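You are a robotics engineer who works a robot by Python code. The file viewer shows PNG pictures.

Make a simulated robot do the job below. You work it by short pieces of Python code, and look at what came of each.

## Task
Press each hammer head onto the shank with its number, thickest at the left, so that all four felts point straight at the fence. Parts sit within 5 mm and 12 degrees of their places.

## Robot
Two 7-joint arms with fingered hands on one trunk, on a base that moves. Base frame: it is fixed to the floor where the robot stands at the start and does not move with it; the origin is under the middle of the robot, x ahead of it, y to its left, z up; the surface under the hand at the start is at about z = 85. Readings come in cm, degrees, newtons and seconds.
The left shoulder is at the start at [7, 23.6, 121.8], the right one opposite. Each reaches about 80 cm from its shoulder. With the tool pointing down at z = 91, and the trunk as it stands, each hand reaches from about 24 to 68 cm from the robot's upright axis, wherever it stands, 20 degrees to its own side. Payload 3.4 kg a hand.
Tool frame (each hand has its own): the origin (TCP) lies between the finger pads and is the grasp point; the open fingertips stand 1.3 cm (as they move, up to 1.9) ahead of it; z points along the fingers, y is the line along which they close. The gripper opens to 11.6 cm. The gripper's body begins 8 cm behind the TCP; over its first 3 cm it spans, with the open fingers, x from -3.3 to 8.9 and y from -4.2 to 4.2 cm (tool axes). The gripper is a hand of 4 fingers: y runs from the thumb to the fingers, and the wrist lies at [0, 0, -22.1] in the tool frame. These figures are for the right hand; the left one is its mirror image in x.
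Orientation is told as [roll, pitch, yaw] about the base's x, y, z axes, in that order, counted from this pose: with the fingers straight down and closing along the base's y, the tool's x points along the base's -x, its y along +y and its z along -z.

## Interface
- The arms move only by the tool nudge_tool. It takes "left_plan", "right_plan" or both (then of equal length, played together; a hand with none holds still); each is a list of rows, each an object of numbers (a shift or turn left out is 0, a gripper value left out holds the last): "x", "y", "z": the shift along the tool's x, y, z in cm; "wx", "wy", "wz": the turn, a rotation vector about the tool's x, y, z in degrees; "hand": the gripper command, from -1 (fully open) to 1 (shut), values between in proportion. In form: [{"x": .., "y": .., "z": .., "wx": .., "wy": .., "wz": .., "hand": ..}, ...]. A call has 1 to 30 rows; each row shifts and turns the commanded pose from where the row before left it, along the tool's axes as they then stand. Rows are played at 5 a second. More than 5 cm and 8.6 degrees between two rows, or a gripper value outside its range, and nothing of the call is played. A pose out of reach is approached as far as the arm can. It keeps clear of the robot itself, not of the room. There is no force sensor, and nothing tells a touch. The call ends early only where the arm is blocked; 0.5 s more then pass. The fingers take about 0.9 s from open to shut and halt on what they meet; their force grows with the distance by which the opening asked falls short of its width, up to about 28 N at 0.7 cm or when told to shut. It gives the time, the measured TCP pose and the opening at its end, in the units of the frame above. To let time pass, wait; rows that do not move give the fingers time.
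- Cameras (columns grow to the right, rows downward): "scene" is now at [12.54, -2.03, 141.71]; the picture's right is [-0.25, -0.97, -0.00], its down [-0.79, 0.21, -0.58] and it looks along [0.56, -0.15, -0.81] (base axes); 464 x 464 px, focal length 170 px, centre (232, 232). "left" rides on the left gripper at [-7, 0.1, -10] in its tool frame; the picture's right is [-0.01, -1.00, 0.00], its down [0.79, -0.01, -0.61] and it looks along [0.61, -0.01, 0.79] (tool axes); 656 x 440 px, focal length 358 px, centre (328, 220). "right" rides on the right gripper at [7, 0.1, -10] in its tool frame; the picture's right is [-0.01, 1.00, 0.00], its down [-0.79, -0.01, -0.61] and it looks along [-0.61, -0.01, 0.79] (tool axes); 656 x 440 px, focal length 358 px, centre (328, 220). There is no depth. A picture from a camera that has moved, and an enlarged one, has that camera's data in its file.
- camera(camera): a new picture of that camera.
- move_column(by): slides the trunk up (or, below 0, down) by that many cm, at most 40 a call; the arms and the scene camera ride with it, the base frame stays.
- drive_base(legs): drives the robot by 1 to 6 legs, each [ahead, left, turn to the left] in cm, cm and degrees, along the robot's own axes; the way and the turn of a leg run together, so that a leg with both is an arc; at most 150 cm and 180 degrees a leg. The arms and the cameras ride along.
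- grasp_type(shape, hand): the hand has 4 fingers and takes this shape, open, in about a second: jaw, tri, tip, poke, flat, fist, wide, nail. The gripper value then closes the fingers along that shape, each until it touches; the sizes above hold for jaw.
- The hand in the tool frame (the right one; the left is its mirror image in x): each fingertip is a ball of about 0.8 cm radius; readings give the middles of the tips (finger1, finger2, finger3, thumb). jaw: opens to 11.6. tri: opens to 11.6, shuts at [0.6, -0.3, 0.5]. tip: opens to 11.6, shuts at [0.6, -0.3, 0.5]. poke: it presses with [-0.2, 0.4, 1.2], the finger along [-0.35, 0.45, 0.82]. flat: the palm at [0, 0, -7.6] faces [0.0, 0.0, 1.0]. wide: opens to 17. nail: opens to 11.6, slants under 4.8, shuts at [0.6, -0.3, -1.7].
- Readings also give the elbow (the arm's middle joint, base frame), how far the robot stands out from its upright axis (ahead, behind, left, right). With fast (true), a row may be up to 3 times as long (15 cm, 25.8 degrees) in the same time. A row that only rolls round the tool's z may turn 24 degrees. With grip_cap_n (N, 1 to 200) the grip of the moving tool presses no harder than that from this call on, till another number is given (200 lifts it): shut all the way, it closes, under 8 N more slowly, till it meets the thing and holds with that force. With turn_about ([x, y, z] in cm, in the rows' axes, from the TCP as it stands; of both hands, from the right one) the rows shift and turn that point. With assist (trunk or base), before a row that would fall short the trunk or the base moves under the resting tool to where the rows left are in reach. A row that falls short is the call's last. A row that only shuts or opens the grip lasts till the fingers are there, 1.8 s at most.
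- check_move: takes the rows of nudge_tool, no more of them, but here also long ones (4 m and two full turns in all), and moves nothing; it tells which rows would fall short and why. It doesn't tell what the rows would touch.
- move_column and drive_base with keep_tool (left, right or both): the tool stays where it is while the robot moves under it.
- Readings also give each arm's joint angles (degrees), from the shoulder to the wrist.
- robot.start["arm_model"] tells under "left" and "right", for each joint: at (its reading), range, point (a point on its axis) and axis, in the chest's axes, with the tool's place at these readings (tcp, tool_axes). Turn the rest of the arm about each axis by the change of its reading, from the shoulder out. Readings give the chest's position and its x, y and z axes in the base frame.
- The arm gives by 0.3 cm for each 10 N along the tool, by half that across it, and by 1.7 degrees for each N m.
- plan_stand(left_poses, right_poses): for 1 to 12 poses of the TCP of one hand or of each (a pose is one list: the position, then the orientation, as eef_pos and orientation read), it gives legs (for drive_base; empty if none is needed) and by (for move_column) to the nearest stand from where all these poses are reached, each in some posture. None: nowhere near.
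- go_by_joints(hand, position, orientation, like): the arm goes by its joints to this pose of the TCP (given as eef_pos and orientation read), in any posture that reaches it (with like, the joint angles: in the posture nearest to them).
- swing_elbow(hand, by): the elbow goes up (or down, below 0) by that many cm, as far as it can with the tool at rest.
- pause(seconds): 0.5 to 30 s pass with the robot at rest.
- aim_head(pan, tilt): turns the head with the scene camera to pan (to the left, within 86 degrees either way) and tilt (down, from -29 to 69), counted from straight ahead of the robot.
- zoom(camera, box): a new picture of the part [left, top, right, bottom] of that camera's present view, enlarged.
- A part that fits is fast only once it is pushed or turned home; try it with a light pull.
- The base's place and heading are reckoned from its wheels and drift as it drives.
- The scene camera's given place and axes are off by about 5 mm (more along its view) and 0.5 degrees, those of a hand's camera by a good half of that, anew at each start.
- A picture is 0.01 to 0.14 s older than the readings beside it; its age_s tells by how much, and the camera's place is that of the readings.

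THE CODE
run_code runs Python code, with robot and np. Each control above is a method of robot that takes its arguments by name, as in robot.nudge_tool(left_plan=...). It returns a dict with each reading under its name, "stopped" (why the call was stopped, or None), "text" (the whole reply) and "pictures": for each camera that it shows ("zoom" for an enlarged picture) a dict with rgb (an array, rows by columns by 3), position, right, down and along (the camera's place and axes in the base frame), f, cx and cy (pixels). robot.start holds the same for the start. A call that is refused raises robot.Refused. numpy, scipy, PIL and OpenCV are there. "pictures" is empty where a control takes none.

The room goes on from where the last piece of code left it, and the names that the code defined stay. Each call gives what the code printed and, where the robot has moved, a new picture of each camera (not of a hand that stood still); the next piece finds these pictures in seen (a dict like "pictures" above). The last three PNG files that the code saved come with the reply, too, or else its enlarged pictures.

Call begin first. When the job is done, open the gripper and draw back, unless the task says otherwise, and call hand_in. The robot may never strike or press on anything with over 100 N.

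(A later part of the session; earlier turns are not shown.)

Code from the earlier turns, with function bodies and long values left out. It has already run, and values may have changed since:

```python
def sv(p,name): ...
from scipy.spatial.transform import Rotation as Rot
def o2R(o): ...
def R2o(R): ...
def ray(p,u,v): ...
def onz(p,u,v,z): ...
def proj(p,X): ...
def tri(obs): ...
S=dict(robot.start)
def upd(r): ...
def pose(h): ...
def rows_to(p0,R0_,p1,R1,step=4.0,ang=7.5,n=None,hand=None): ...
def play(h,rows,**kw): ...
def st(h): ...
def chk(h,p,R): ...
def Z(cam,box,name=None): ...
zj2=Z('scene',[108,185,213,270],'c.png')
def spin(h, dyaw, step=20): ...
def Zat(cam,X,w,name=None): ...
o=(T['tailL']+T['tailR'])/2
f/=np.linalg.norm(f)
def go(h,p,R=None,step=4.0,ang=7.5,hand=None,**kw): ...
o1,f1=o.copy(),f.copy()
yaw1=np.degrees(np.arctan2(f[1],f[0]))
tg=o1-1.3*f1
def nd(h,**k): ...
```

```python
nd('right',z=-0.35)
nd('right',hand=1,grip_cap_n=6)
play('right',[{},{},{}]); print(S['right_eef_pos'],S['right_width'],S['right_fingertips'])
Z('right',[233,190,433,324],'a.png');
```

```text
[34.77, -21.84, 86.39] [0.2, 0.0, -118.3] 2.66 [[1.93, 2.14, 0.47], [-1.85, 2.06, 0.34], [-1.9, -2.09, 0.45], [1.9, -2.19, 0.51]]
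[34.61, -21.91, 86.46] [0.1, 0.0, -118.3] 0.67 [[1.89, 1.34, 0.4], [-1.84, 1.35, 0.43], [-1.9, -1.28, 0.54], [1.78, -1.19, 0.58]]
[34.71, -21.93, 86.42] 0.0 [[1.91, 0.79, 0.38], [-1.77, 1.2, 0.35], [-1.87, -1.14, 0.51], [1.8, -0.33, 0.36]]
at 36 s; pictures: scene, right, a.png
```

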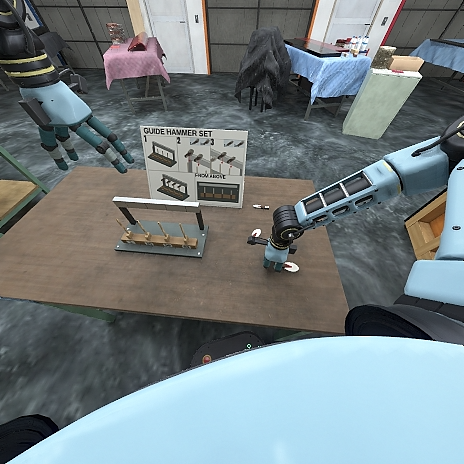

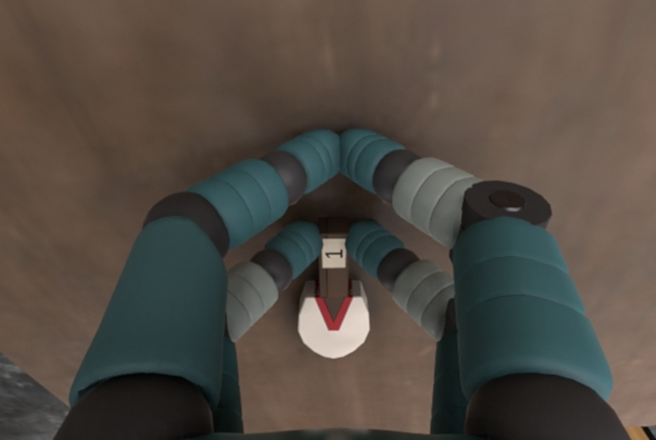

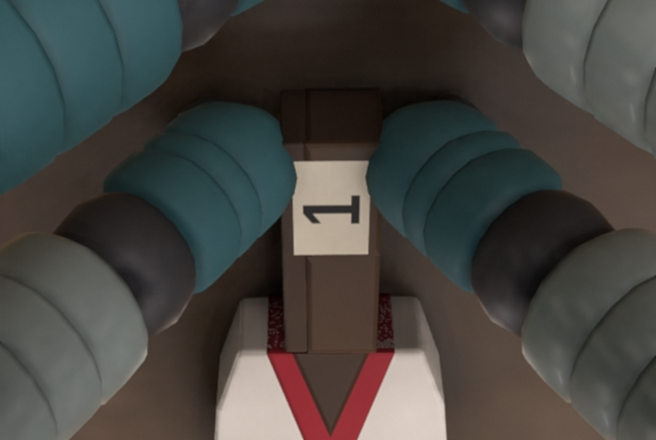

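```python
nd('right',hand=1,grip_cap_n=12)
play('right',[dict(z=-0.3)]*4); print(S['right_eef_pos'],S['right_width'],S['right_fingertips'])
Z('right',[218,205,448,359],'a.png');
Zat('scene',o1,78,'b.png');
```

```text
[34.71, -21.93, 86.42] [0.2, -0.1, -118.3] 0.0 [[1.82, 0.68, 0.42], [-1.77, 1.2, 0.35], [-1.87, -1.14, 0.51], [1.79, -0.29, 0.41]]
[34.78, -21.9, 87.61] 0.0 [[1.82, 0.68, 0.42], [-1.77, 1.2, 0.35], [-1.87, -1.1, 0.34], [1.79, -0.29, 0.41]]
at 38 s; pictures: scene, right, a.png, b.png
```

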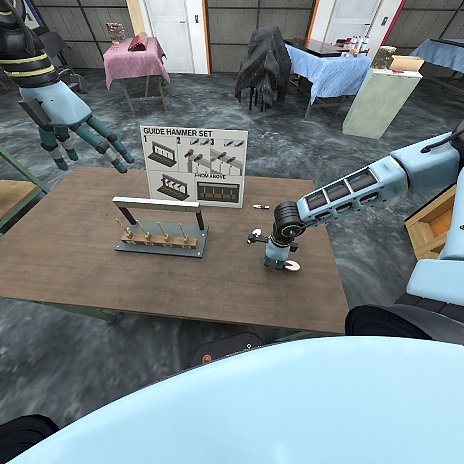

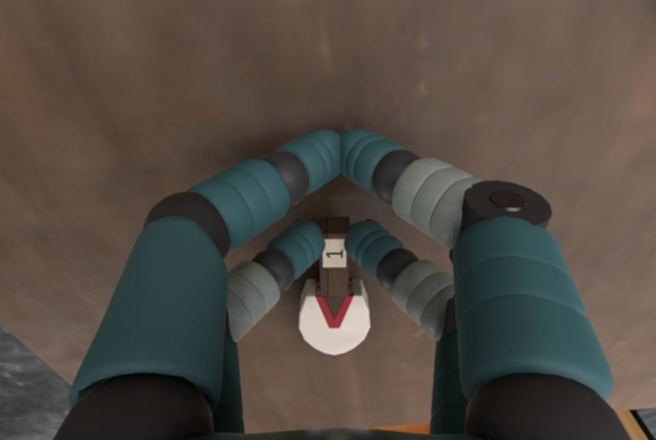

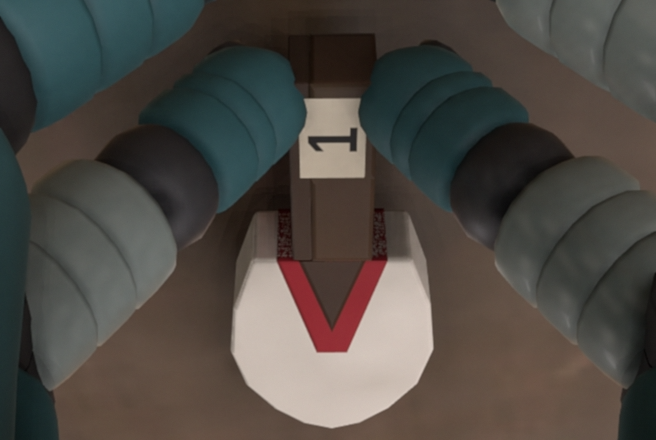

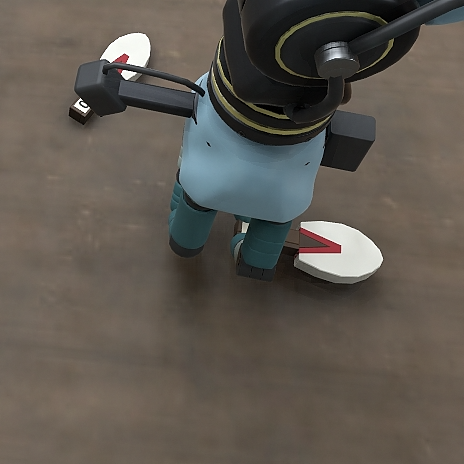

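```python
play('right',[dict(z=-0.8)]*5); st('right')
Z('right',[218,205,448,359],'a.png');
def headframe(az,roll):
    f=np.array([np.cos(np.radians(az)),np.sin(np.radians(az)),0]);u=np.array([0,0,1.])
    u=Rot.from_rotvec(f*np.radians(roll)).apply(u); r=np.cross(f,u); return f,u,r
def RR(f,u,r): return np.stack([-f,-u,r],1)
def RL(f,u,r): return np.stack([-f,-r,-u],1)
def chkseq(h,seq):
    p0,Rc=pose(h);rows=[]
    for p,R in seq:
        R=np.asarray(R,float)
        if R.shape==(3,):R=o2R(R)
        rows+=rows_to(p0,Rc,np.array(p,float),R,step=15,ang=25);p0,Rc=np.array(p,float),R
    print(h,len(rows),robot.check_move(**{h+'_plan':rows})['text'])
for az in (180,160,200):
    f,u,r_=headframe(az,45); print(az,f,u,r_)
    H=np.array([46,-12,102.])
    chkseq('right',[([44,-20,100],[0,0,az]),(H-1.3*f,RR(f,u,r_))])
    chkseq('left',[([48,10,118],[0,0,80]),([44,0,115],[0,0,az]),(H+4.7*f+7*u,RL(f,u,r_)),(H+4.7*f,RL(f,u,r_))])
```

```text
right [34.78, -21.91, 91.51] [0.3, 0.0, -118.3] w 0.0 j [-51.5, 129.1, 30.6, 132.7, -90.5, 54.7, -82.0] t 39.2
180 [-1.  0.  0.] [0.   0.71 0.71] [ 0.    0.71 -0.71]
right 5 every row is in reach
right fingertips at the last pose, as now bent (base frame): [[49.2, -12.2, 101.3], [45.4, -12.5, 100.9], [45.4, -10.9, 102.6], [49.1, -11.4, 102.0]]
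left 13 every row is in reach
left fingertips at the last pose, as now bent (base frame): [[39.3, -17.1, 106.4], [43.1, -17.1, 106.4], [43.1, -7.8, 97.0], [39.3, -7.8, 97.0]]
160 [-0.94  0.34  0.  ] [0.24 0.66 0.71] [ 0.24  0.66 -0.71]
right 6 every row is in reach
right fingertips at the last pose, as now bent (base frame): [[48.9, -13.2, 101.3], [45.2, -12.3, 100.9], [45.7, -10.7, 102.6], [49.0, -12.5, 102.0]]
left 12 every row is in reach
left fingertips at the last pose, as now bent (base frame): [[38.0, -14.6, 106.4], [41.5, -15.9, 106.4], [44.7, -7.1, 97.0], [41.1, -5.8, 97.0]]
200 [-0.94 -0.34  0.  ] [-0.24  0.66  0.71] [-0.24  0.66 -0.71]
right 4 every row is in reach
right fingertips at the last pose, as now bent (base frame): [[49.0, -11.0, 101.3], [45.6, -12.7, 101.0], [45.0, -11.1, 102.6], [48.7, -10.4, 102.0]]
left 13 every row is in reach
left fingertips at the last pose, as now bent (base frame): [[41.4, -19.1, 106.4], [45.0, -17.8, 106.4], [41.8, -9.0, 97.0], [38.2, -10.3, 97.0]]
at 39 s; pictures: scene, right, a.png
```

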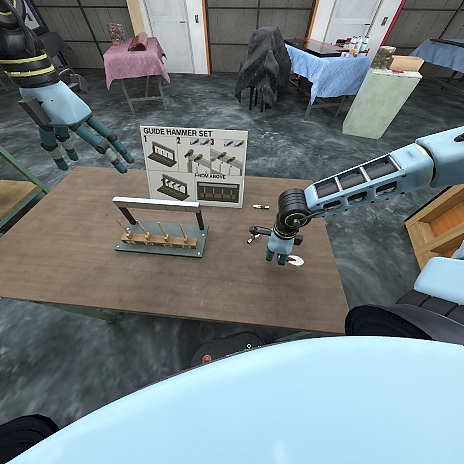

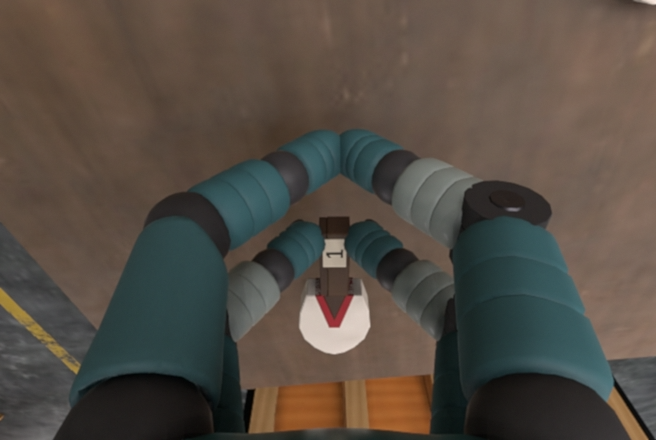

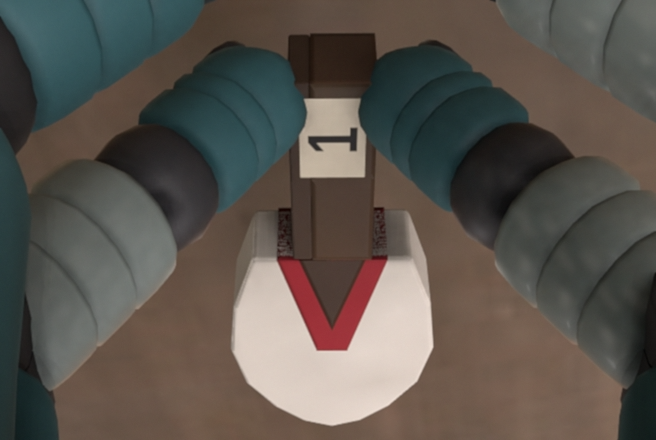

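```python
fH,uH,rH=headframe(180,45);H=np.array([46,-12,102.])
go('right',[42,-18,98],[0,0,180],step=2,ang=6)
go('right',H-1.3*fH,RR(fH,uH,rH),step=2,ang=5)
go('left',[48,10,118],[0,0,80],hand=0.2)
go('left',[44,2,116],[0,0,180])
go('left',H+4.7*fH+8*uH,RL(fH,uH,rH))
```

```text
right [42.02, -18.02, 98.29] [0.0, 0.1, 180.0] w 0.0 j [-49.0, 140.9, 40.7, 117.2, -69.0, 59.9, -31.1] t 42.0
right [47.23, -12.0, 101.77] [-44.9, -0.2, -179.9] w 0.0 j [-58.6, 129.1, 42.4, 103.4, -24.7, 44.1, -80.1] t 44.7
left [48.07, 9.81, 117.87] [0.1, -0.2, 79.9] w 4.67 j [121.6, 27.0, -99.8, 84.4, -62.8, 97.7, 46.7] t 48.1
left [43.96, 1.82, 116.15] [0.3, 0.0, -179.9] w 4.67 j [131.5, 15.5, -110.9, 87.9, -49.8, 85.1, 153.3] t 51.6
left [41.26, -5.98, 107.63] [45.0, -0.1, 179.8] w 4.67 j [110.8, 35.5, -109.0, 112.9, -56.2, 35.7, 150.8] t 53.5
at 53 s; pictures: scene, right, left
```

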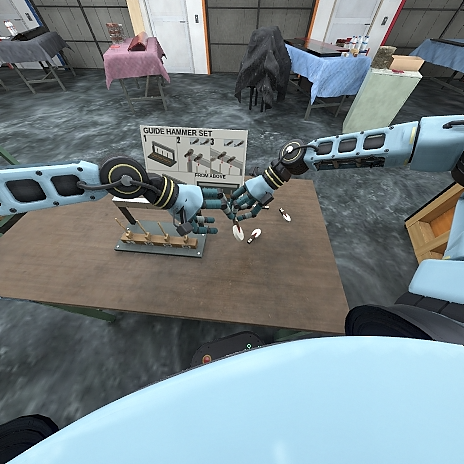

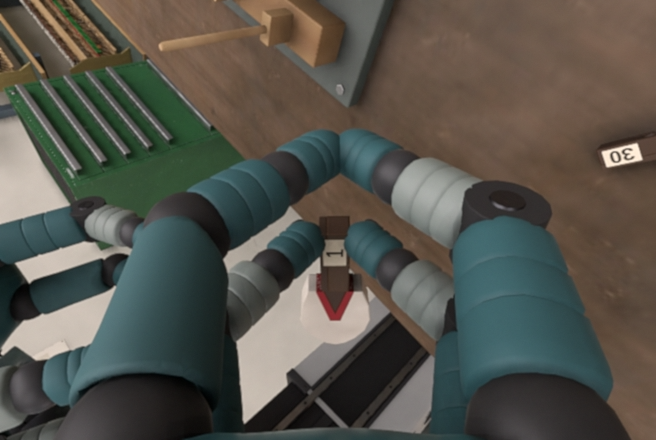

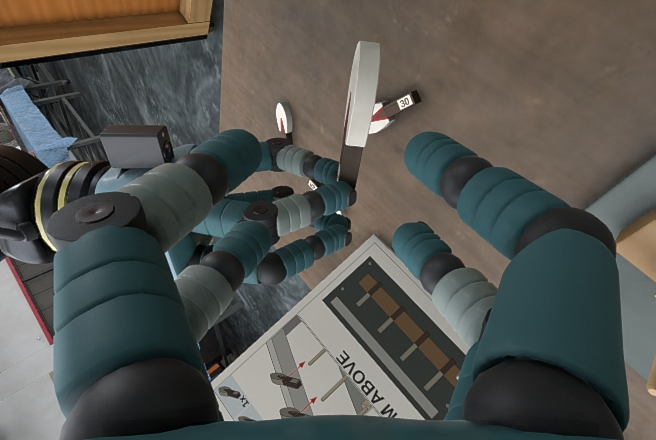

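```python
za=Z('left',[215,30,495,218],'a.png')
zb=Z('right',[225,205,445,353],'b.png')
zc=Zat('scene',H+2*fH,78,'c.png')
```

```text
at 53 s; pictures: a.png, b.png, c.png
```

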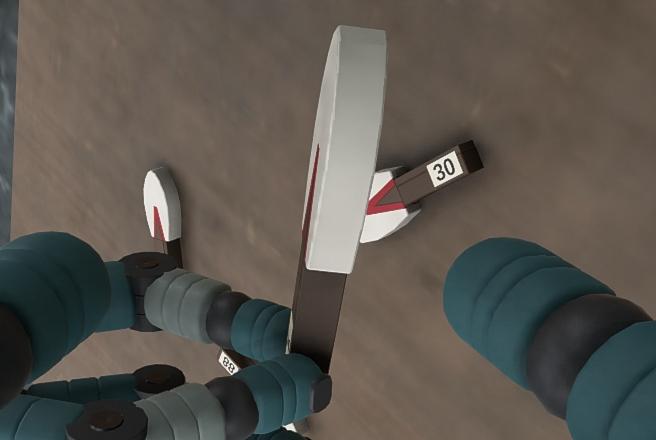

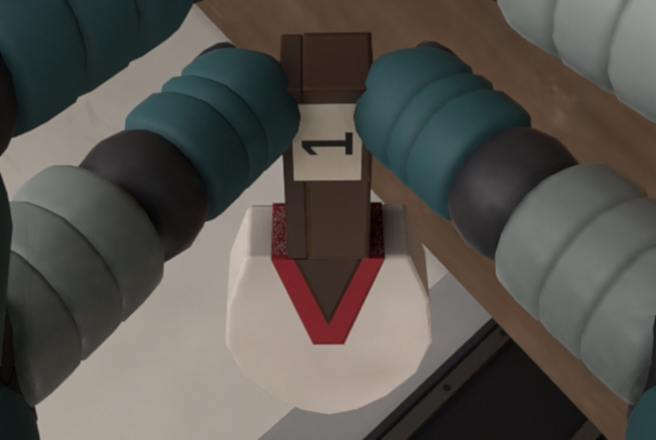

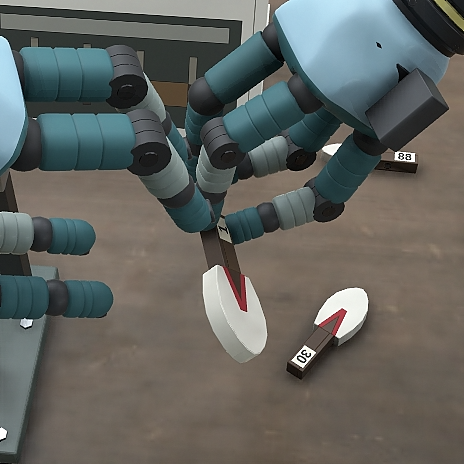

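```python
from scipy.optimize import least_squares
def fit(obs,p0,M0,verbose=True):
    # M columns: f,u,r ; obs: (pic,(a,b,c),(u,v))
    def res(x):
        M=Rot.from_rotvec(x[3:]).as_matrix()@M0
        out=[]
        for pic,q,uv in obs:
            X=x[:3]+M@np.array(q); d=(X-pic['position'])@pic['along']
            out.append((proj(pic,X)-np.array(uv))*d/pic['f'])
        return np.concatenate(out)
    s=least_squares(res,np.r_[p0,0,0,0])
    M=Rot.from_rotvec(s.x[3:]).as_matrix()@M0
    if verbose: print('res',s.fun.reshape(-1,2).round(2).tolist())
    return s.x[:3],M
def intool(h,p,M):
    pt,Rt=pose(h); return Rt.T@(p-pt),Rt.T@M
t=.52
obR=[(zb,(0,.6,t),(282,35)),(zb,(0,-.6,t),(371,33)),(zb,(1.7,.46,-t),(293,181)),(zb,(1.7,-.46,-t),(361,181)),(zb,(3.5,.82,-t),(271,259)),(zb,(3.5,-.82,-t),(383,259)),(zb,(5.24,0,-t),(329,323)),(zb,(5.85,.23,-t),(313,344)),(zb,(8.26,0,-t),(330,414))]
obL=[(za,(8.26,0,-t),(340,26)),(za,(8.26,0,t),(386,30)),(za,(3.5,1.23,-t),(306,269)),(za,(3.5,1.23,t),(351,274))]
obS=[(zc,(3.5,1.23,-t),(216,266)),(zc,(3.5,1.23,t),(203,274)),(zc,(8.26,0,-t),(259,354)),(zc,(8.26,0,t),(244,363))]
M0=np.stack([fH,uH,rH],1)
for ob in (obR,obR+obL,obR+obL+obS):
    p,M=fit(ob,H,M0); print(p,np.degrees(Rot.from_matrix(M0.T@M).as_rotvec())); print(intool('right',p,M)[0],intool('left',p,M)[0])
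```

```text
res [[-0.03, -0.0], [0.02, 0.02], [-0.01, -0.0], [0.0, -0.0], [0.0, -0.01], [0.02, -0.0], [-0.01, -0.0], [0.02, -0.01], [-0.01, 0.01]]
[ 45.93 -11.65 101.24] [ 0.88 -6.64 -0.6 ]
[-1.28  0.07  0.59] [ 4.71 -0.51  8.51]
res [[0.01, -0.03], [0.05, 0.06], [-0.05, -0.05], [-0.04, 0.01], [-0.02, -0.12], [-0.02, -0.01], [-0.04, -0.1], [-0.0, -0.14], [-0.03, -0.16], [-0.14, -0.13], [-0.06, -0.07], [-0.13, -0.07], [-0.12, -0.08]]
[ 45.91 -11.64 101.24] [ 5.48 -8.01 -0.52]
[-1.31  0.07  0.6 ] [ 4.68 -0.52  8.5 ]
res [[-0.0, -0.03], [0.03, 0.07], [-0.06, -0.05], [-0.07, 0.02], [0.01, -0.12], [-0.0, 0.03], [0.03, -0.07], [0.08, -0.12], [0.11, -0.11], [-0.17, -0.21], [-0.11, -0.16], [-0.05, -0.14], [-0.05, -0.18], [-0.02, -0.15], [-0.01, -0.03], [-0.22, -0.13], [-0.16, -0.11]]
[ 45.87 -11.57 101.24] [ 8.14 -7.59 -1.81]
[-1.35  0.02  0.65] [ 4.64 -0.57  8.46]
at 53 s; pictures: none, as the robot has not moved
```

```python
pH=np.array([45.92,-11.65,101.24]); MH=M0@Rot.from_rotvec(np.radians([1,-7.3,-0.5])).as_matrix()
def lefttgt(p,M,a=4.55,b=0.45): return p+M@np.array([a,b,0]),RL(*M.T)
pt,Rt=lefttgt(pH,MH,b=3.0)
go('left',pt,Rt,step=2,hand=0.35)
play('left',[{},{}]); print(S['left_fingertips'])
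za=Z('left',[191,50,471,238],'a.png')
zc=Zat('scene',H+2*fH,78,'c.png')
```

```text
left [41.45, -9.27, 102.96] [45.6, 5.4, 175.3] w 3.65 j [105.5, 28.5, -112.0, 109.5, -62.6, 28.1, 146.9] t 54.6
[[-1.92, 2.59, 0.43], [1.86, 2.59, 0.49], [1.95, -2.61, 0.46], [-1.91, -2.69, 0.46]]
at 56 s; pictures: scene, left, a.png, c.png
```

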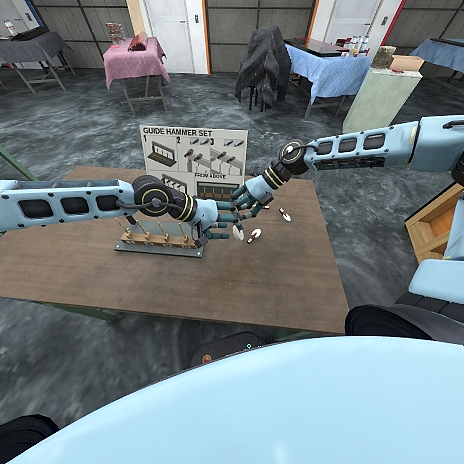

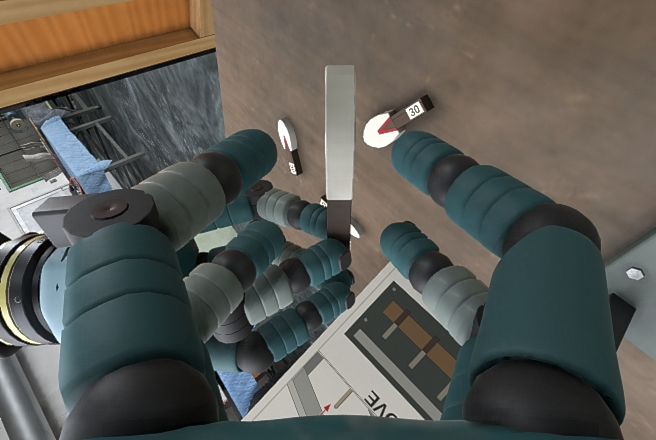

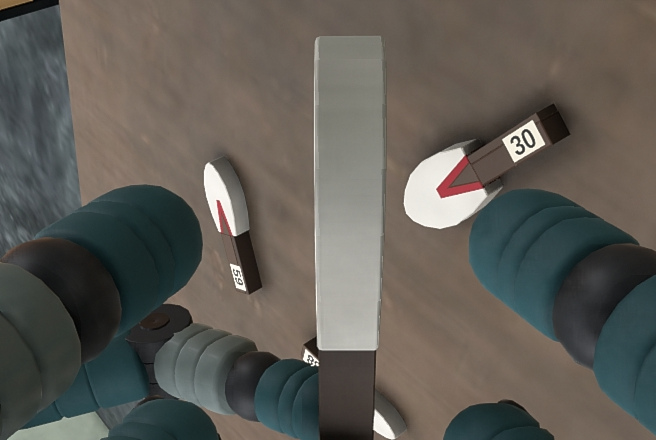

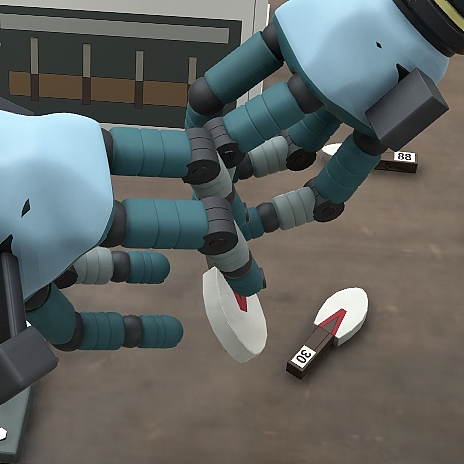

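```python
play('left',[dict(y=-0.2,z=0.85),dict(z=0.85),dict(z=0.85)]); st('left'); print(intool('left',pH,MH)); print(S['left_fingertips'],S['right_fingertips'])
zb=Z('right',[205,205,465,380],'b.png')
zc=Zat('scene',H+2*fH,78,'c.png')
```

```text
left [41.37, -10.9, 101.03] [45.7, 5.7, 175.4] w 3.65 j [104.1, 24.4, -113.9, 107.3, -64.6, 24.8, 148.5] t 57.0
(array([4.59, 0.09, 0.45]), array([[-1.,  0.,  0.],
       [-0., -0., -1.],
       [-0., -1.,  0.]]))
[[-1.92, 2.59, 0.43], [1.86, 2.59, 0.49], [1.95, -2.61, 0.46], [-1.91, -2.69, 0.46]] [[1.82, 0.68, 0.42], [-1.77, 1.2, 0.35], [-1.87, -1.1, 0.34], [1.79, -0.29, 0.41]]
at 57 s; pictures: scene, left, b.png, c.png
```

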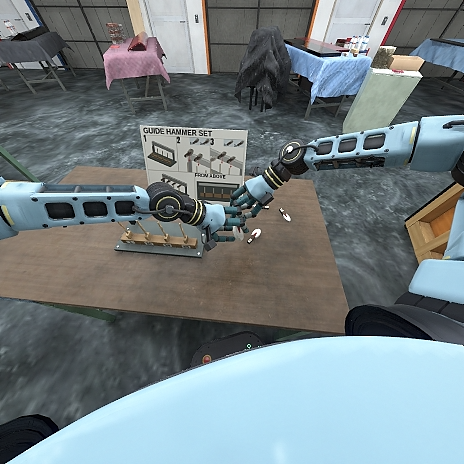

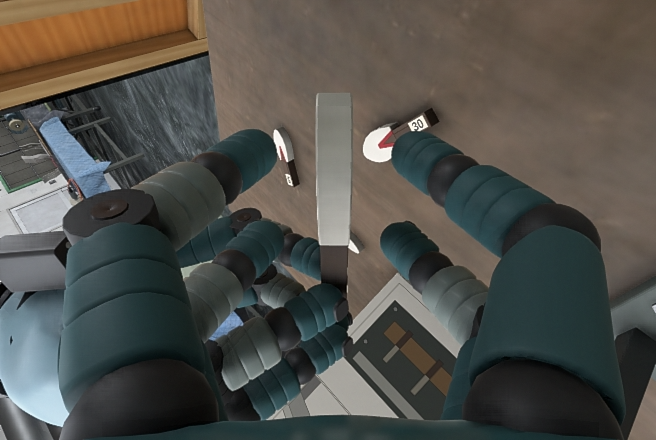

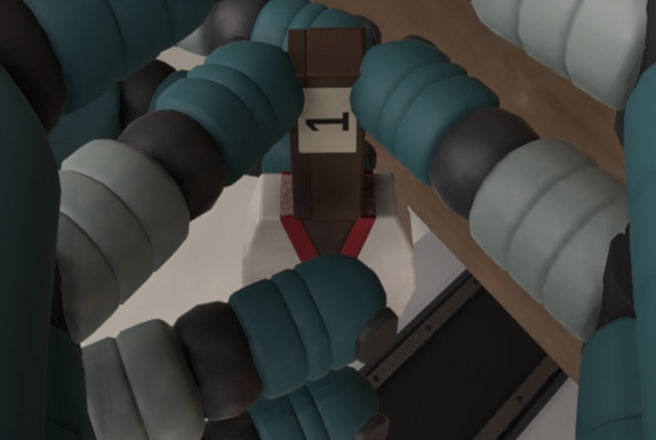

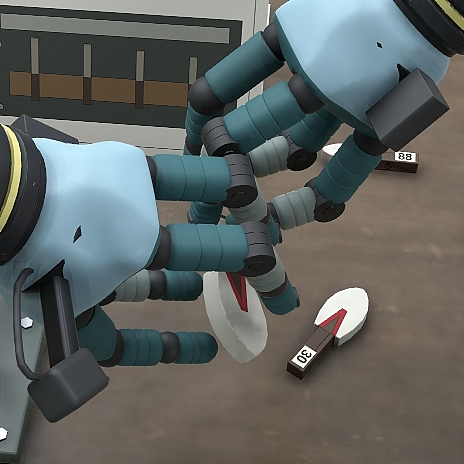

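```python
nd('left',hand=1,grip_cap_n=6)
play('left',[{},{},{}]); print(S['left_width'],S['left_fingertips'])
nd('left',hand=1,grip_cap_n=14)
zb=Z('right',[205,205,465,380],'b.png')
zc=Zat('scene',H+2*fH,78,'c.png')
```

```text
[41.39, -10.9, 101.03] [45.7, 5.6, 175.4] 0.5 [[-1.84, 1.3, 0.46], [1.9, 1.14, 0.36], [1.9, -1.09, 0.37], [-1.89, -0.91, 0.52]]
0.51 [[-1.84, 1.3, 0.46], [1.9, 1.14, 0.36], [1.9, -1.09, 0.37], [-1.89, -0.91, 0.52]]
[41.39, -10.91, 101.02] [45.7, 5.6, 175.4] 0.51 [[-1.93, 1.16, 0.46], [1.88, 1.0, 0.37], [1.9, -1.09, 0.37], [-1.94, -0.89, 0.38]]
at 60 s; pictures: scene, left, b.png, c.png
```

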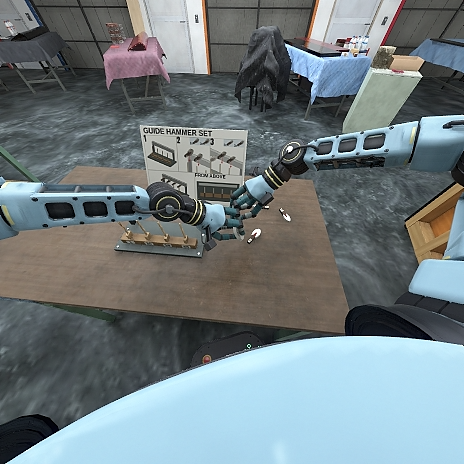

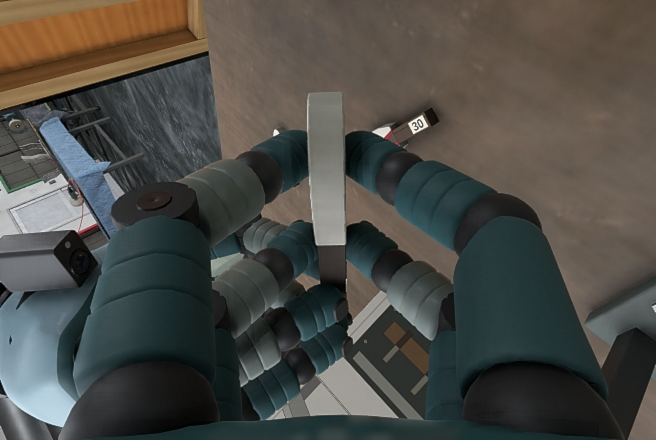

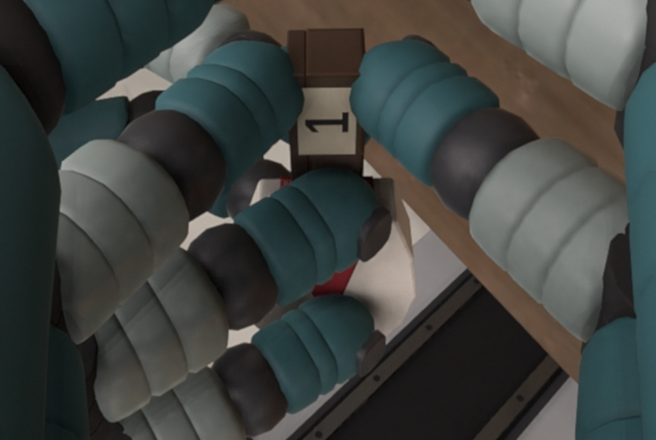

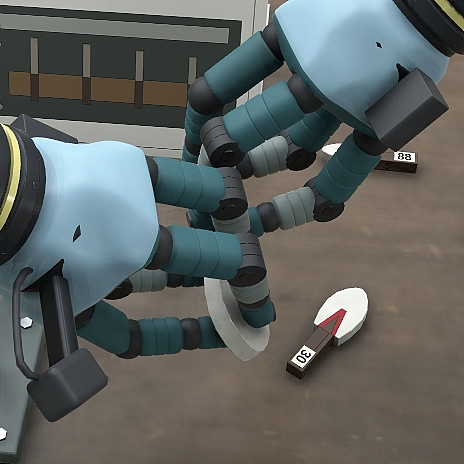

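```python
nd('right',hand=0.4)
play('right',[dict(x=1.0),dict(x=1.0,z=-1),dict(x=0.5,z=-3),dict(z=-4)]); st('right')
nd('left',hand=1,grip_cap_n=200)
play('left',[{},{}]); print(S['left_fingertips'])
zb=Zat('right',pH+4*MH[:,0],260,'b.png')
zc=Zat('scene',H+2*fH,78,'c.png')
```

```text
[47.09, -12.04, 101.8] [-45.1, -0.1, -179.8] 3.56 [[1.89, 2.51, 0.42], [-1.94, 2.54, 0.45], [-1.88, -2.59, 0.43], [1.92, -2.62, 0.56]]
right [49.88, -17.36, 107.3] [-45.1, 0.0, -179.8] w 3.56 j [-51.4, 127.2, 40.0, 94.0, -20.5, 58.0, -83.5] t 63.0
[41.38, -10.92, 101.04] [45.7, 5.7, 175.4] 0.51 [[-1.84, 1.22, 0.42], [1.88, 1.0, 0.37], [1.92, -0.94, 0.41], [-1.92, -0.79, 0.39]]
[[-1.84, 1.22, 0.42], [1.88, 1.0, 0.37], [1.92, -0.94, 0.41], [-1.92, -0.79, 0.39]]
at 64 s; pictures: scene, right, b.png, c.png
```

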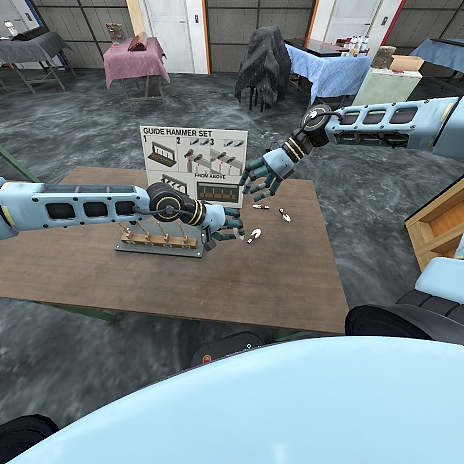

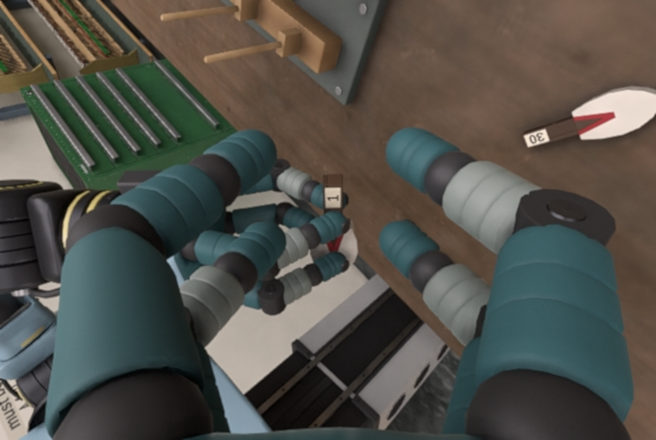

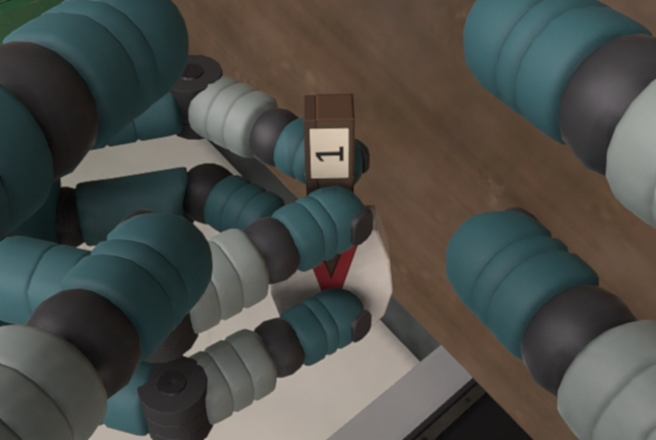

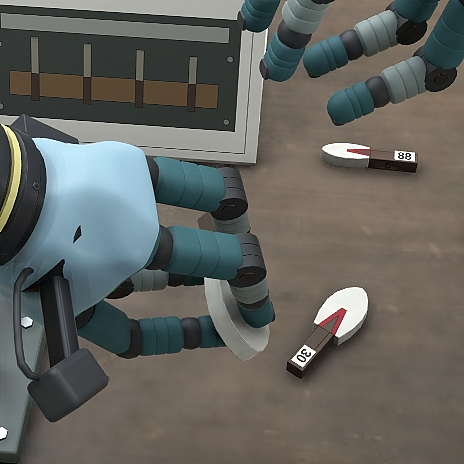

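```python
def campose(X,az,el,dist,off=0):
    # right hand pose so that its camera (under the hand) looks at X along (az, el up), from dist; off: target lies off deg toward the picture's top (downward)
    d=np.array([np.cos(np.radians(az))*np.cos(np.radians(el)),np.sin(np.radians(az))*np.cos(np.radians(el)),np.sin(np.radians(el))])
    C=np.array(X,float)-dist*d
    e=np.radians(el+off-37.6); h=np.array([np.cos(np.radians(az)),np.sin(np.radians(az)),0])
    z=h*np.cos(e)+np.array([0,0,np.sin(e)]); x=h*np.sin(e)-np.array([0,0,np.cos(e)]); y=np.cross(z,x)
    R=np.stack([x,y,z],1)
    return C-R@np.array([7,0.1,-10]),R
Xh=pH+MH@np.array([3,0,0])
pt,Rt=campose(Xh,90,15,21); print(pt,R2o(Rt))
chkseq('right',[([46,-22,104],S['right_orientation']),(pt,Rt)])
pt2,Rt2=campose([56.4,25.3,99.5],60,3,22); print(pt2)
chkseq('right',[([46,-22,104],S['right_orientation']),(pt,Rt),(pt2,Rt2)])
pt3,Rt3=campose([56.4,25.3,99.5],10,3,22); print(pt3)
chkseq('right',[([46,-22,104],S['right_orientation']),(pt,Rt),(pt3,Rt3)])
```

```text
[ 43.04 -19.76  98.13] [  0.  -67.4  90. ]
right 5 every row is in reach
right fingertips at the last pose, as now bent (base frame): [[40.5, -20.3, 96.4], [40.4, -18.9, 99.9], [45.6, -18.8, 99.9], [45.6, -20.3, 96.3]]
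[51.6  16.79 98.43]
right 8 right hand would fall short: row 7, 8 (row 7: the arm would meet the other arm; short by 4.6 cm and 4.0 degrees; the last pose is in reach with the trunk moved by 20.0 cm; with assist the robot looks for a place from which the rows are in reach)
right fingertips at the last pose, as now bent (base frame): [[49.1, 17.2, 96.7], [50.1, 19.1, 99.8], [54.6, 16.5, 99.8], [53.5, 14.7, 96.7]]
[46.8  23.51 98.43]
right 9 right hand would fall short: row 7, 8, 9 (row 7: joint 1, 2, 5 at its end (1 is at the shoulder); short by 0.8 cm and 1.0 degrees; no clear posture reaches the last pose from here; it does with the base 7.1 cm ahead and 7.1 to the left; it does with the tool turned by [4.0, 12.0, 9.0] degrees about the base axes; with assist the robot looks for a place from which the rows are in reach)
right fingertips at the last pose, as now bent (base frame): [[45.7, 25.6, 96.7], [47.8, 26.1, 99.8], [48.7, 21.0, 99.8], [46.6, 20.6, 96.6]]
at 64 s; pictures: scene
```

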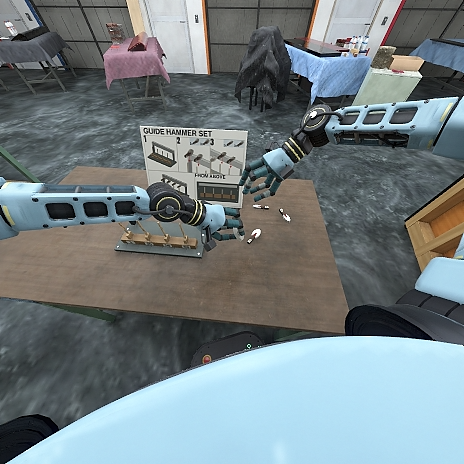

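```python
go('right',[46,-23,104],S['right_orientation'])
go('right',pt,Rt,hand=-0.6)
play('right',[{},{}])
v1=Zat('right',Xh+0.5*MH[:,0],170,'a.png')
v1b=Zat('right',pH+MH@np.array([2,-.6,0]),110,'b.png')
l1=Z('left',[191,75,471,263],'c.png')
```

```text
right [45.91, -23.2, 104.01] [-45.1, 0.0, -179.8] w 3.56 j [-46.9, 114.6, 33.0, 99.8, -27.6, 60.4, -87.4] t 65.7
right [42.93, -19.84, 98.42] [0.5, -67.3, 89.3] w 9.24 j [-57.9, 119.6, 19.8, 99.1, 10.4, 57.1, -36.7] t 68.9
at 69 s; pictures: scene, right, a.png, b.png, c.png
```

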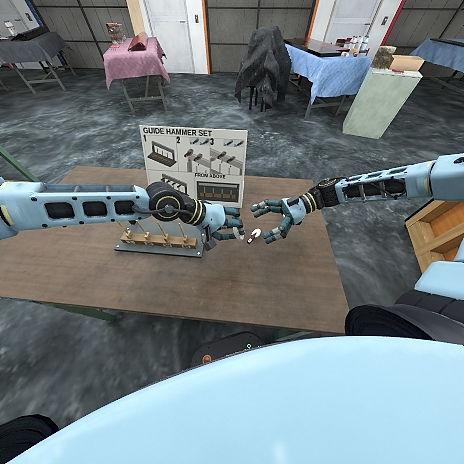

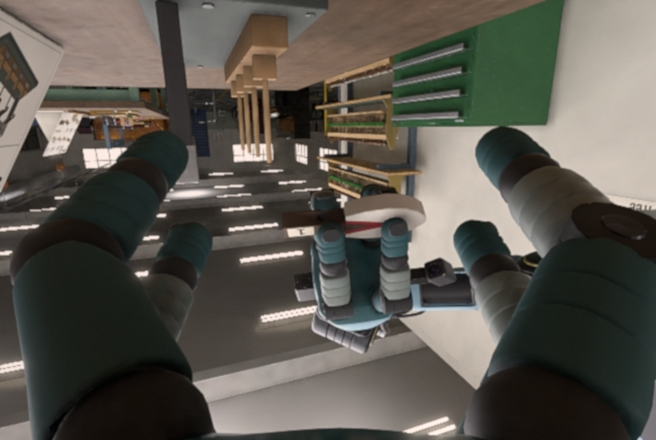

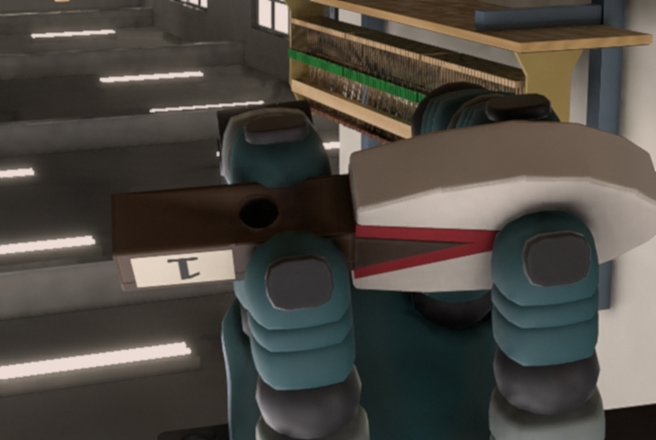

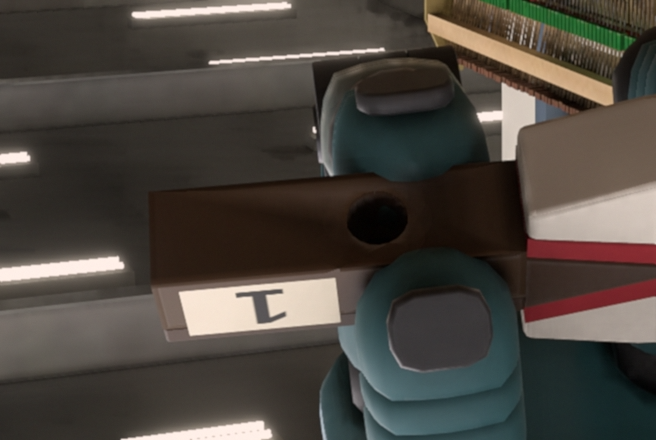

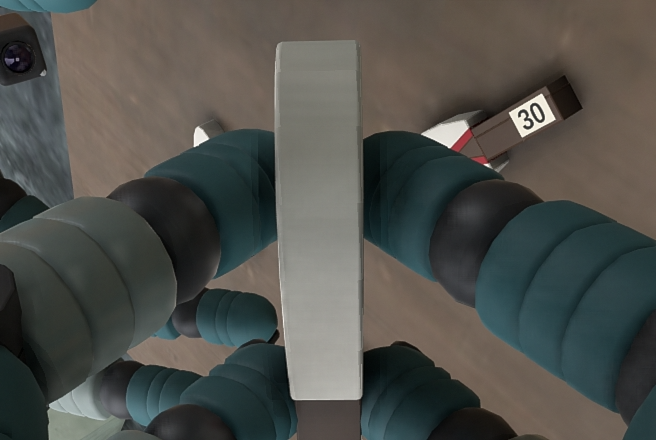

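```python
obR=[(v1b,(0,-.6,t),(150,193)),(v1b,(0,-.6,-t),(152,287)),(v1b,(0,.6,-t),(165,341)),(v1b,(.22,-.46,-t),(179,290)),(v1b,(1.7,-.46,-t),(336,277)),(v1b,(.22,.46,-t),(189,334)),(v1b,(1.7,.46,-t),(341,322)),(v1b,(3.5,-.82,-t),(527,238)),(v1b,(3.5,.82,-t),(525,322)),(v1b,(3.5,-1.23,-t),(524,215)),(v1b,(3.5,-1.23,t),(518,131)),(v1,(5.24,0,-t),(476,243)),(v1b,(2.15,-.6,0),(378,218))]
obL=[(l1,(8.26,0,-t),(278,42)),(l1,(8.26,0,t),(358,40)),(l1,(3.5,1.23,-t),(293,401)),(l1,(3.5,1.23,t),(361,399))]
ML0=np.array([[-1,0,0],[0,0,-1],[0,-1,0.]])
for ob in (obR,obL,obR+obL):
    p,M=fit(ob,pH,MH); pl,Ml=intool('left',p,M)
    print(pl,'hole',pl+Ml@np.array([2.15,-.6,0]),'rot about f,u,r',np.degrees(Rot.from_matrix(ML0.T@Ml).as_rotvec()))
```

```text
res [[-0.01, -0.03], [-0.01, -0.01], [0.04, 0.02], [-0.02, 0.01], [-0.01, 0.0], [0.01, 0.01], [0.01, -0.0], [0.0, 0.03], [0.01, 0.01], [0.03, 0.04], [-0.02, -0.08], [-0.05, 0.01], [0.0, -0.01]]
[4.25 0.13 0.62] hole [2.11 0.23 1.24] rot about f,u,r [-0.07  2.78 -0.41]
res [[-0.0, 0.0], [0.0, 0.0], [-0.03, -0.0], [0.03, -0.01]]
[ 4.77 -0.13 -0.08] hole [ 2.71 -0.05  0.77] rot about f,u,r [ 1.95  1.59 -6.74]
res [[0.03, -0.04], [0.06, -0.04], [0.01, 0.0], [0.03, -0.02], [0.01, -0.01], [-0.02, -0.01], [-0.05, -0.01], [-0.01, 0.06], [-0.13, 0.03], [0.05, 0.06], [-0.03, -0.02], [-0.21, 0.05], [0.01, 0.01], [-0.02, -0.15], [0.11, -0.13], [-0.09, -0.01], [-0.0, 0.02]]
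[ 4.28 -0.1   0.25] hole [ 2.09 -0.06  0.7 ] rot about f,u,r [-0.49  1.11  4.07]
at 69 s; pictures: none, as the robot has not moved
```

```python
SH={1:np.array([56.42,25.25,99.2]),30:np.array([53.94,18.66,99.2]),59:np.array([51.52,12.1,99.25]),88:np.array([49.08,5.54,99.25])}
YAW=-20.4
fJ,uJ,rJ=headframe(YAW,0)
for n,uv in [(88,(340,138)),(88,(347,163)),(1,(73,118)),(1,(94,145))]:
    oo,d=ray(zj2,*uv); tt=((SH[n]-oo)@rJ)/(d@rJ); X=oo+tt*d; print(n,(X-SH[n])@fJ,X[2])
go('right',[42,-26,100],pose('right')[1])
go('left',[42,-4,112],[0,0,180],step=3,ang=6)
spin('left',-200,step=12)
holeL=np.array([2.2,0.05,1.1]); MLh=ML0@Rot.from_rotvec(np.radians([0,2,0])).as_matrix()
def placepose(X,holeL,MLh,yaw=None):
    MJ=np.stack(headframe(YAW if yaw is None else yaw,0),1)
    R=MJ@MLh.T
    return X-R@holeL,R
pt,Rt=placepose(SH[1]+[0,0,7],holeL,MLh); print(pt,R2o(Rt))
go('left',pt+[0,0,3],Rt,step=3)
go('left',pt,Rt,step=3)
```

```text
88 6.817616823868809 100.3057537444705
88 6.659156934115509 97.67369172856597
1 6.69198886375396 100.45177919040388
1 6.849042707831363 97.28941356660681
right [42.16, -25.93, 99.91] [0.4, -67.3, 89.3] w 9.24 j [-49.1, 113.3, 12.6, 94.7, 4.2, 66.6, -33.9] t 70.3
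left [41.92, -4.3, 112.15] [0.2, 0.0, 179.8] w 0.52 j [129.3, 5.5, -111.5, 86.5, -49.2, 78.8, 159.1] t 72.5
left [42.05, -4.21, 112.1] [0.1, 0.0, -20.2] w 0.52 j [109.3, 8.9, -89.3, 86.3, -71.4, 94.8, -31.7] t 76.5
[ 58.43  24.37 107.3 ] [  0.    0.  -22.4]
left [58.35, 24.67, 110.37] [-0.4, 0.1, -22.2] w 0.52 j [104.1, 34.9, -93.9, 63.6, -81.2, 98.7, -83.2] t 79.2
left [58.31, 24.31, 107.1] [0.3, 0.1, -22.3] w 0.52 j [101.2, 35.4, -94.8, 65.9, -82.7, 95.3, -81.9] t 80.1
at 80 s; pictures: scene, right, left
```

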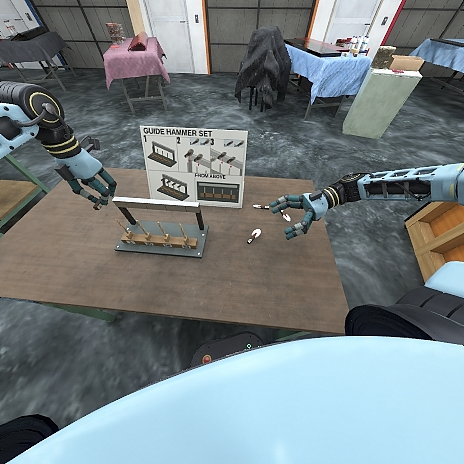

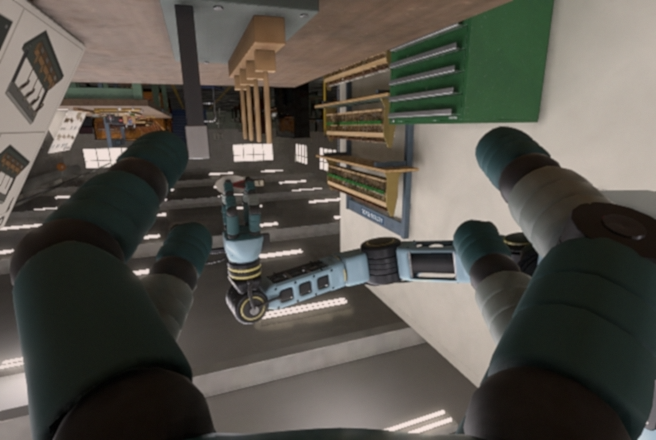

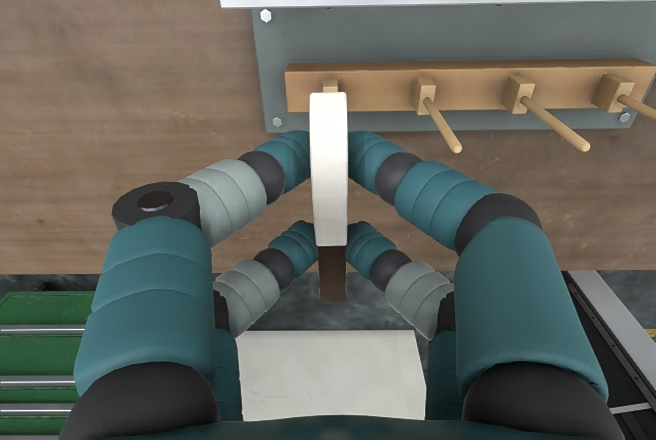

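```python
X1=SH[1]+[0,0,0.5]
for az,el,dist in [(55,2,42),(50,2,36),(25,2,28),(15,2,26),(5,2,24),(0,2,26)]:
    pt,Rt=campose(X1,az,el,dist); print(az,dist,pt,R2o(Rt))
    chkseq('right',[([38,-8,102],campose(X1,55,2,30)[1]),(pt,Rt)])
```

```text
55 42 [39.43  0.81 98.1 ] [  0.  -54.4  55. ]
right 3 right hand would fall short: row 2, 3 (row 2: joint 4 at its end (1 is at the shoulder); short by 2.3 cm and 5.0 degrees; another posture of the arm reaches the last pose; with assist the robot looks for a place from which the rows are in reach)
right fingertips at the last pose, as now bent (base frame): [[34.6, 3.3, 96.3], [35.9, 5.1, 99.4], [44.7, -1.1, 99.4], [43.6, -2.9, 96.4]]
50 36 [41.22  6.98 98.31] [ -0.  -54.4  50. ]
right 4 right hand would fall short: row 2, 3, 4 (row 2: joint 4 at its end (1 is at the shoulder); short by 2.3 cm and 5.0 degrees; another posture of the arm reaches the last pose; with assist the robot looks for a place from which the rows are in reach)
right fingertips at the last pose, as now bent (base frame): [[36.6, 9.9, 96.6], [38.1, 11.6, 99.7], [46.3, 4.6, 99.6], [45.0, 2.9, 96.6]]
25 28 [42.16 18.49 98.59] [ -0.  -54.4  25. ]
right 4 right hand would fall short: row 2, 3, 4 (row 2: joint 4 at its end (1 is at the shoulder); short by 2.3 cm and 5.0 degrees; another posture of the arm reaches the last pose; with assist the robot looks for a place from which the rows are in reach)
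right fingertips at the last pose, as now bent (base frame): [[39.3, 23.1, 96.9], [41.3, 24.0, 100.0], [45.8, 14.2, 100.0], [43.9, 13.2, 96.9]]
15 26 [43.14 21.59 98.66] [  0.  -54.4  15. ]
right 5 right hand would fall short: row 2, 3, 4, 5 (row 2: joint 4 at its end (1 is at the shoulder); short by 2.3 cm and 5.0 degrees; another posture of the arm reaches the last pose; with assist the robot looks for a place from which the rows are in reach)
right fingertips at the last pose, as now bent (base frame): [[41.1, 26.6, 97.0], [43.2, 27.2, 100.1], [46.0, 16.7, 100.0], [44.0, 16.1, 97.0]]
5 24 [44.69 24.12 98.73] [ -0.  -54.4   5. ]
right 5 right hand would fall short: row 2, 3, 4, 5 (row 2: joint 4 at its end (1 is at the shoulder); short by 2.3 cm and 5.0 degrees; no clear posture reaches the last pose from here; it does with the base 7.1 cm ahead and 7.1 to the left; it does with the tool turned by [5.0, 11.0, 9.0] degrees about the base axes; with assist the robot looks for a place from which the rows are in reach)
right fingertips at the last pose, as now bent (base frame): [[43.5, 29.4, 97.1], [45.7, 29.6, 100.1], [46.7, 18.9, 100.1], [44.5, 18.6, 97.1]]
0 26 [42.64 25.15 98.66] [  0.  -54.4   0. ]
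right 5 right hand would fall short: row 2, 3, 4, 5 (row 2: joint 4 at its end (1 is at the shoulder); short by 2.3 cm and 5.0 degrees; no clear posture reaches the last pose from here; it does with the base 0.0 cm ahead and 10.0 to the left; it does with the tool turned by [12.0, 21.0, 17.0] degrees about the base axes; with assist the robot looks for a place from which the rows are in reach)
right fingertips at the last pose, as now bent (base frame): [[42.0, 30.5, 97.0], [44.2, 30.5, 100.1], [44.2, 19.7, 100.0], [42.0, 19.6, 97.0]]
at 80 s; pictures: scene
```

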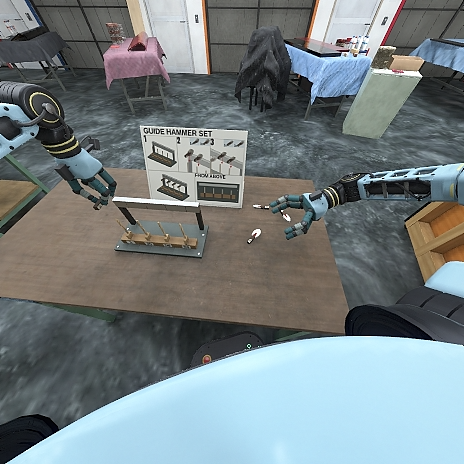

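```python
pA,RA=campose(X1,60,1,32,off=22); print(pA)
chkseq('right',[([45,-10,105],campose(X1,75,1,30,off=22)[1]),(pA,RA)])
for az,el,dist in [(35,1,24),(25,1,22),(15,1,22)]:
    pt,Rt=campose(X1,az,el,dist,off=22); print(az,dist,pt,R2o(Rt))
    chkseq('right',[([45,-10,105],campose(X1,75,1,30,off=22)[1]),(pA,RA),(pt,Rt)])
```

```text
[ 46.23   7.4  103.39]
right 4 right hand would fall short: row 4 (row 4: joint 1, 2 at its end (1 is at the shoulder); short by 3.3 cm and 3.0 degrees; another posture of the arm reaches the last pose; with assist the robot looks for a place from which the rows are in reach)
right fingertips at the last pose, as now bent (base frame): [[41.6, 10.1, 101.5], [42.0, 10.9, 105.2], [51.4, 5.5, 105.2], [51.0, 4.7, 101.6]]
35 24 [ 46.19  17.97 103.53] [  0.  -75.4  35. ]
right 5 right hand would fall short: row 4, 5 (row 4: joint 1, 2 at its end (1 is at the shoulder); short by 3.3 cm and 3.0 degrees; another posture of the arm reaches the last pose; with assist the robot looks for a place from which the rows are in reach)
right fingertips at the last pose, as now bent (base frame): [[43.1, 22.4, 101.7], [43.9, 22.9, 105.4], [50.1, 14.1, 105.3], [49.4, 13.5, 101.8]]
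25 22 [ 46.9   20.7  103.57] [ -0.  -75.4  25. ]
right 6 right hand would fall short: row 4, 5, 6 (row 4: joint 1, 2 at its end (1 is at the shoulder); short by 3.3 cm and 3.0 degrees; another posture of the arm reaches the last pose; with assist the robot looks for a place from which the rows are in reach)
right fingertips at the last pose, as now bent (base frame): [[44.6, 25.6, 101.8], [45.5, 26.0, 105.4], [50.0, 16.2, 105.4], [49.2, 15.7, 101.8]]
15 22 [ 46.25  22.42 103.57] [  0.  -75.4  15. ]
right 6 right hand would fall short: row 4, 5, 6 (row 4: joint 1, 2 at its end (1 is at the shoulder); short by 3.3 cm and 3.0 degrees; another posture of the arm reaches the last pose; with assist the robot looks for a place from which the rows are in reach)
right fingertips at the last pose, as now bent (base frame): [[44.9, 27.6, 101.8], [45.8, 27.8, 105.4], [48.6, 17.4, 105.4], [47.7, 17.1, 101.8]]
at 80 s; pictures: scene
```

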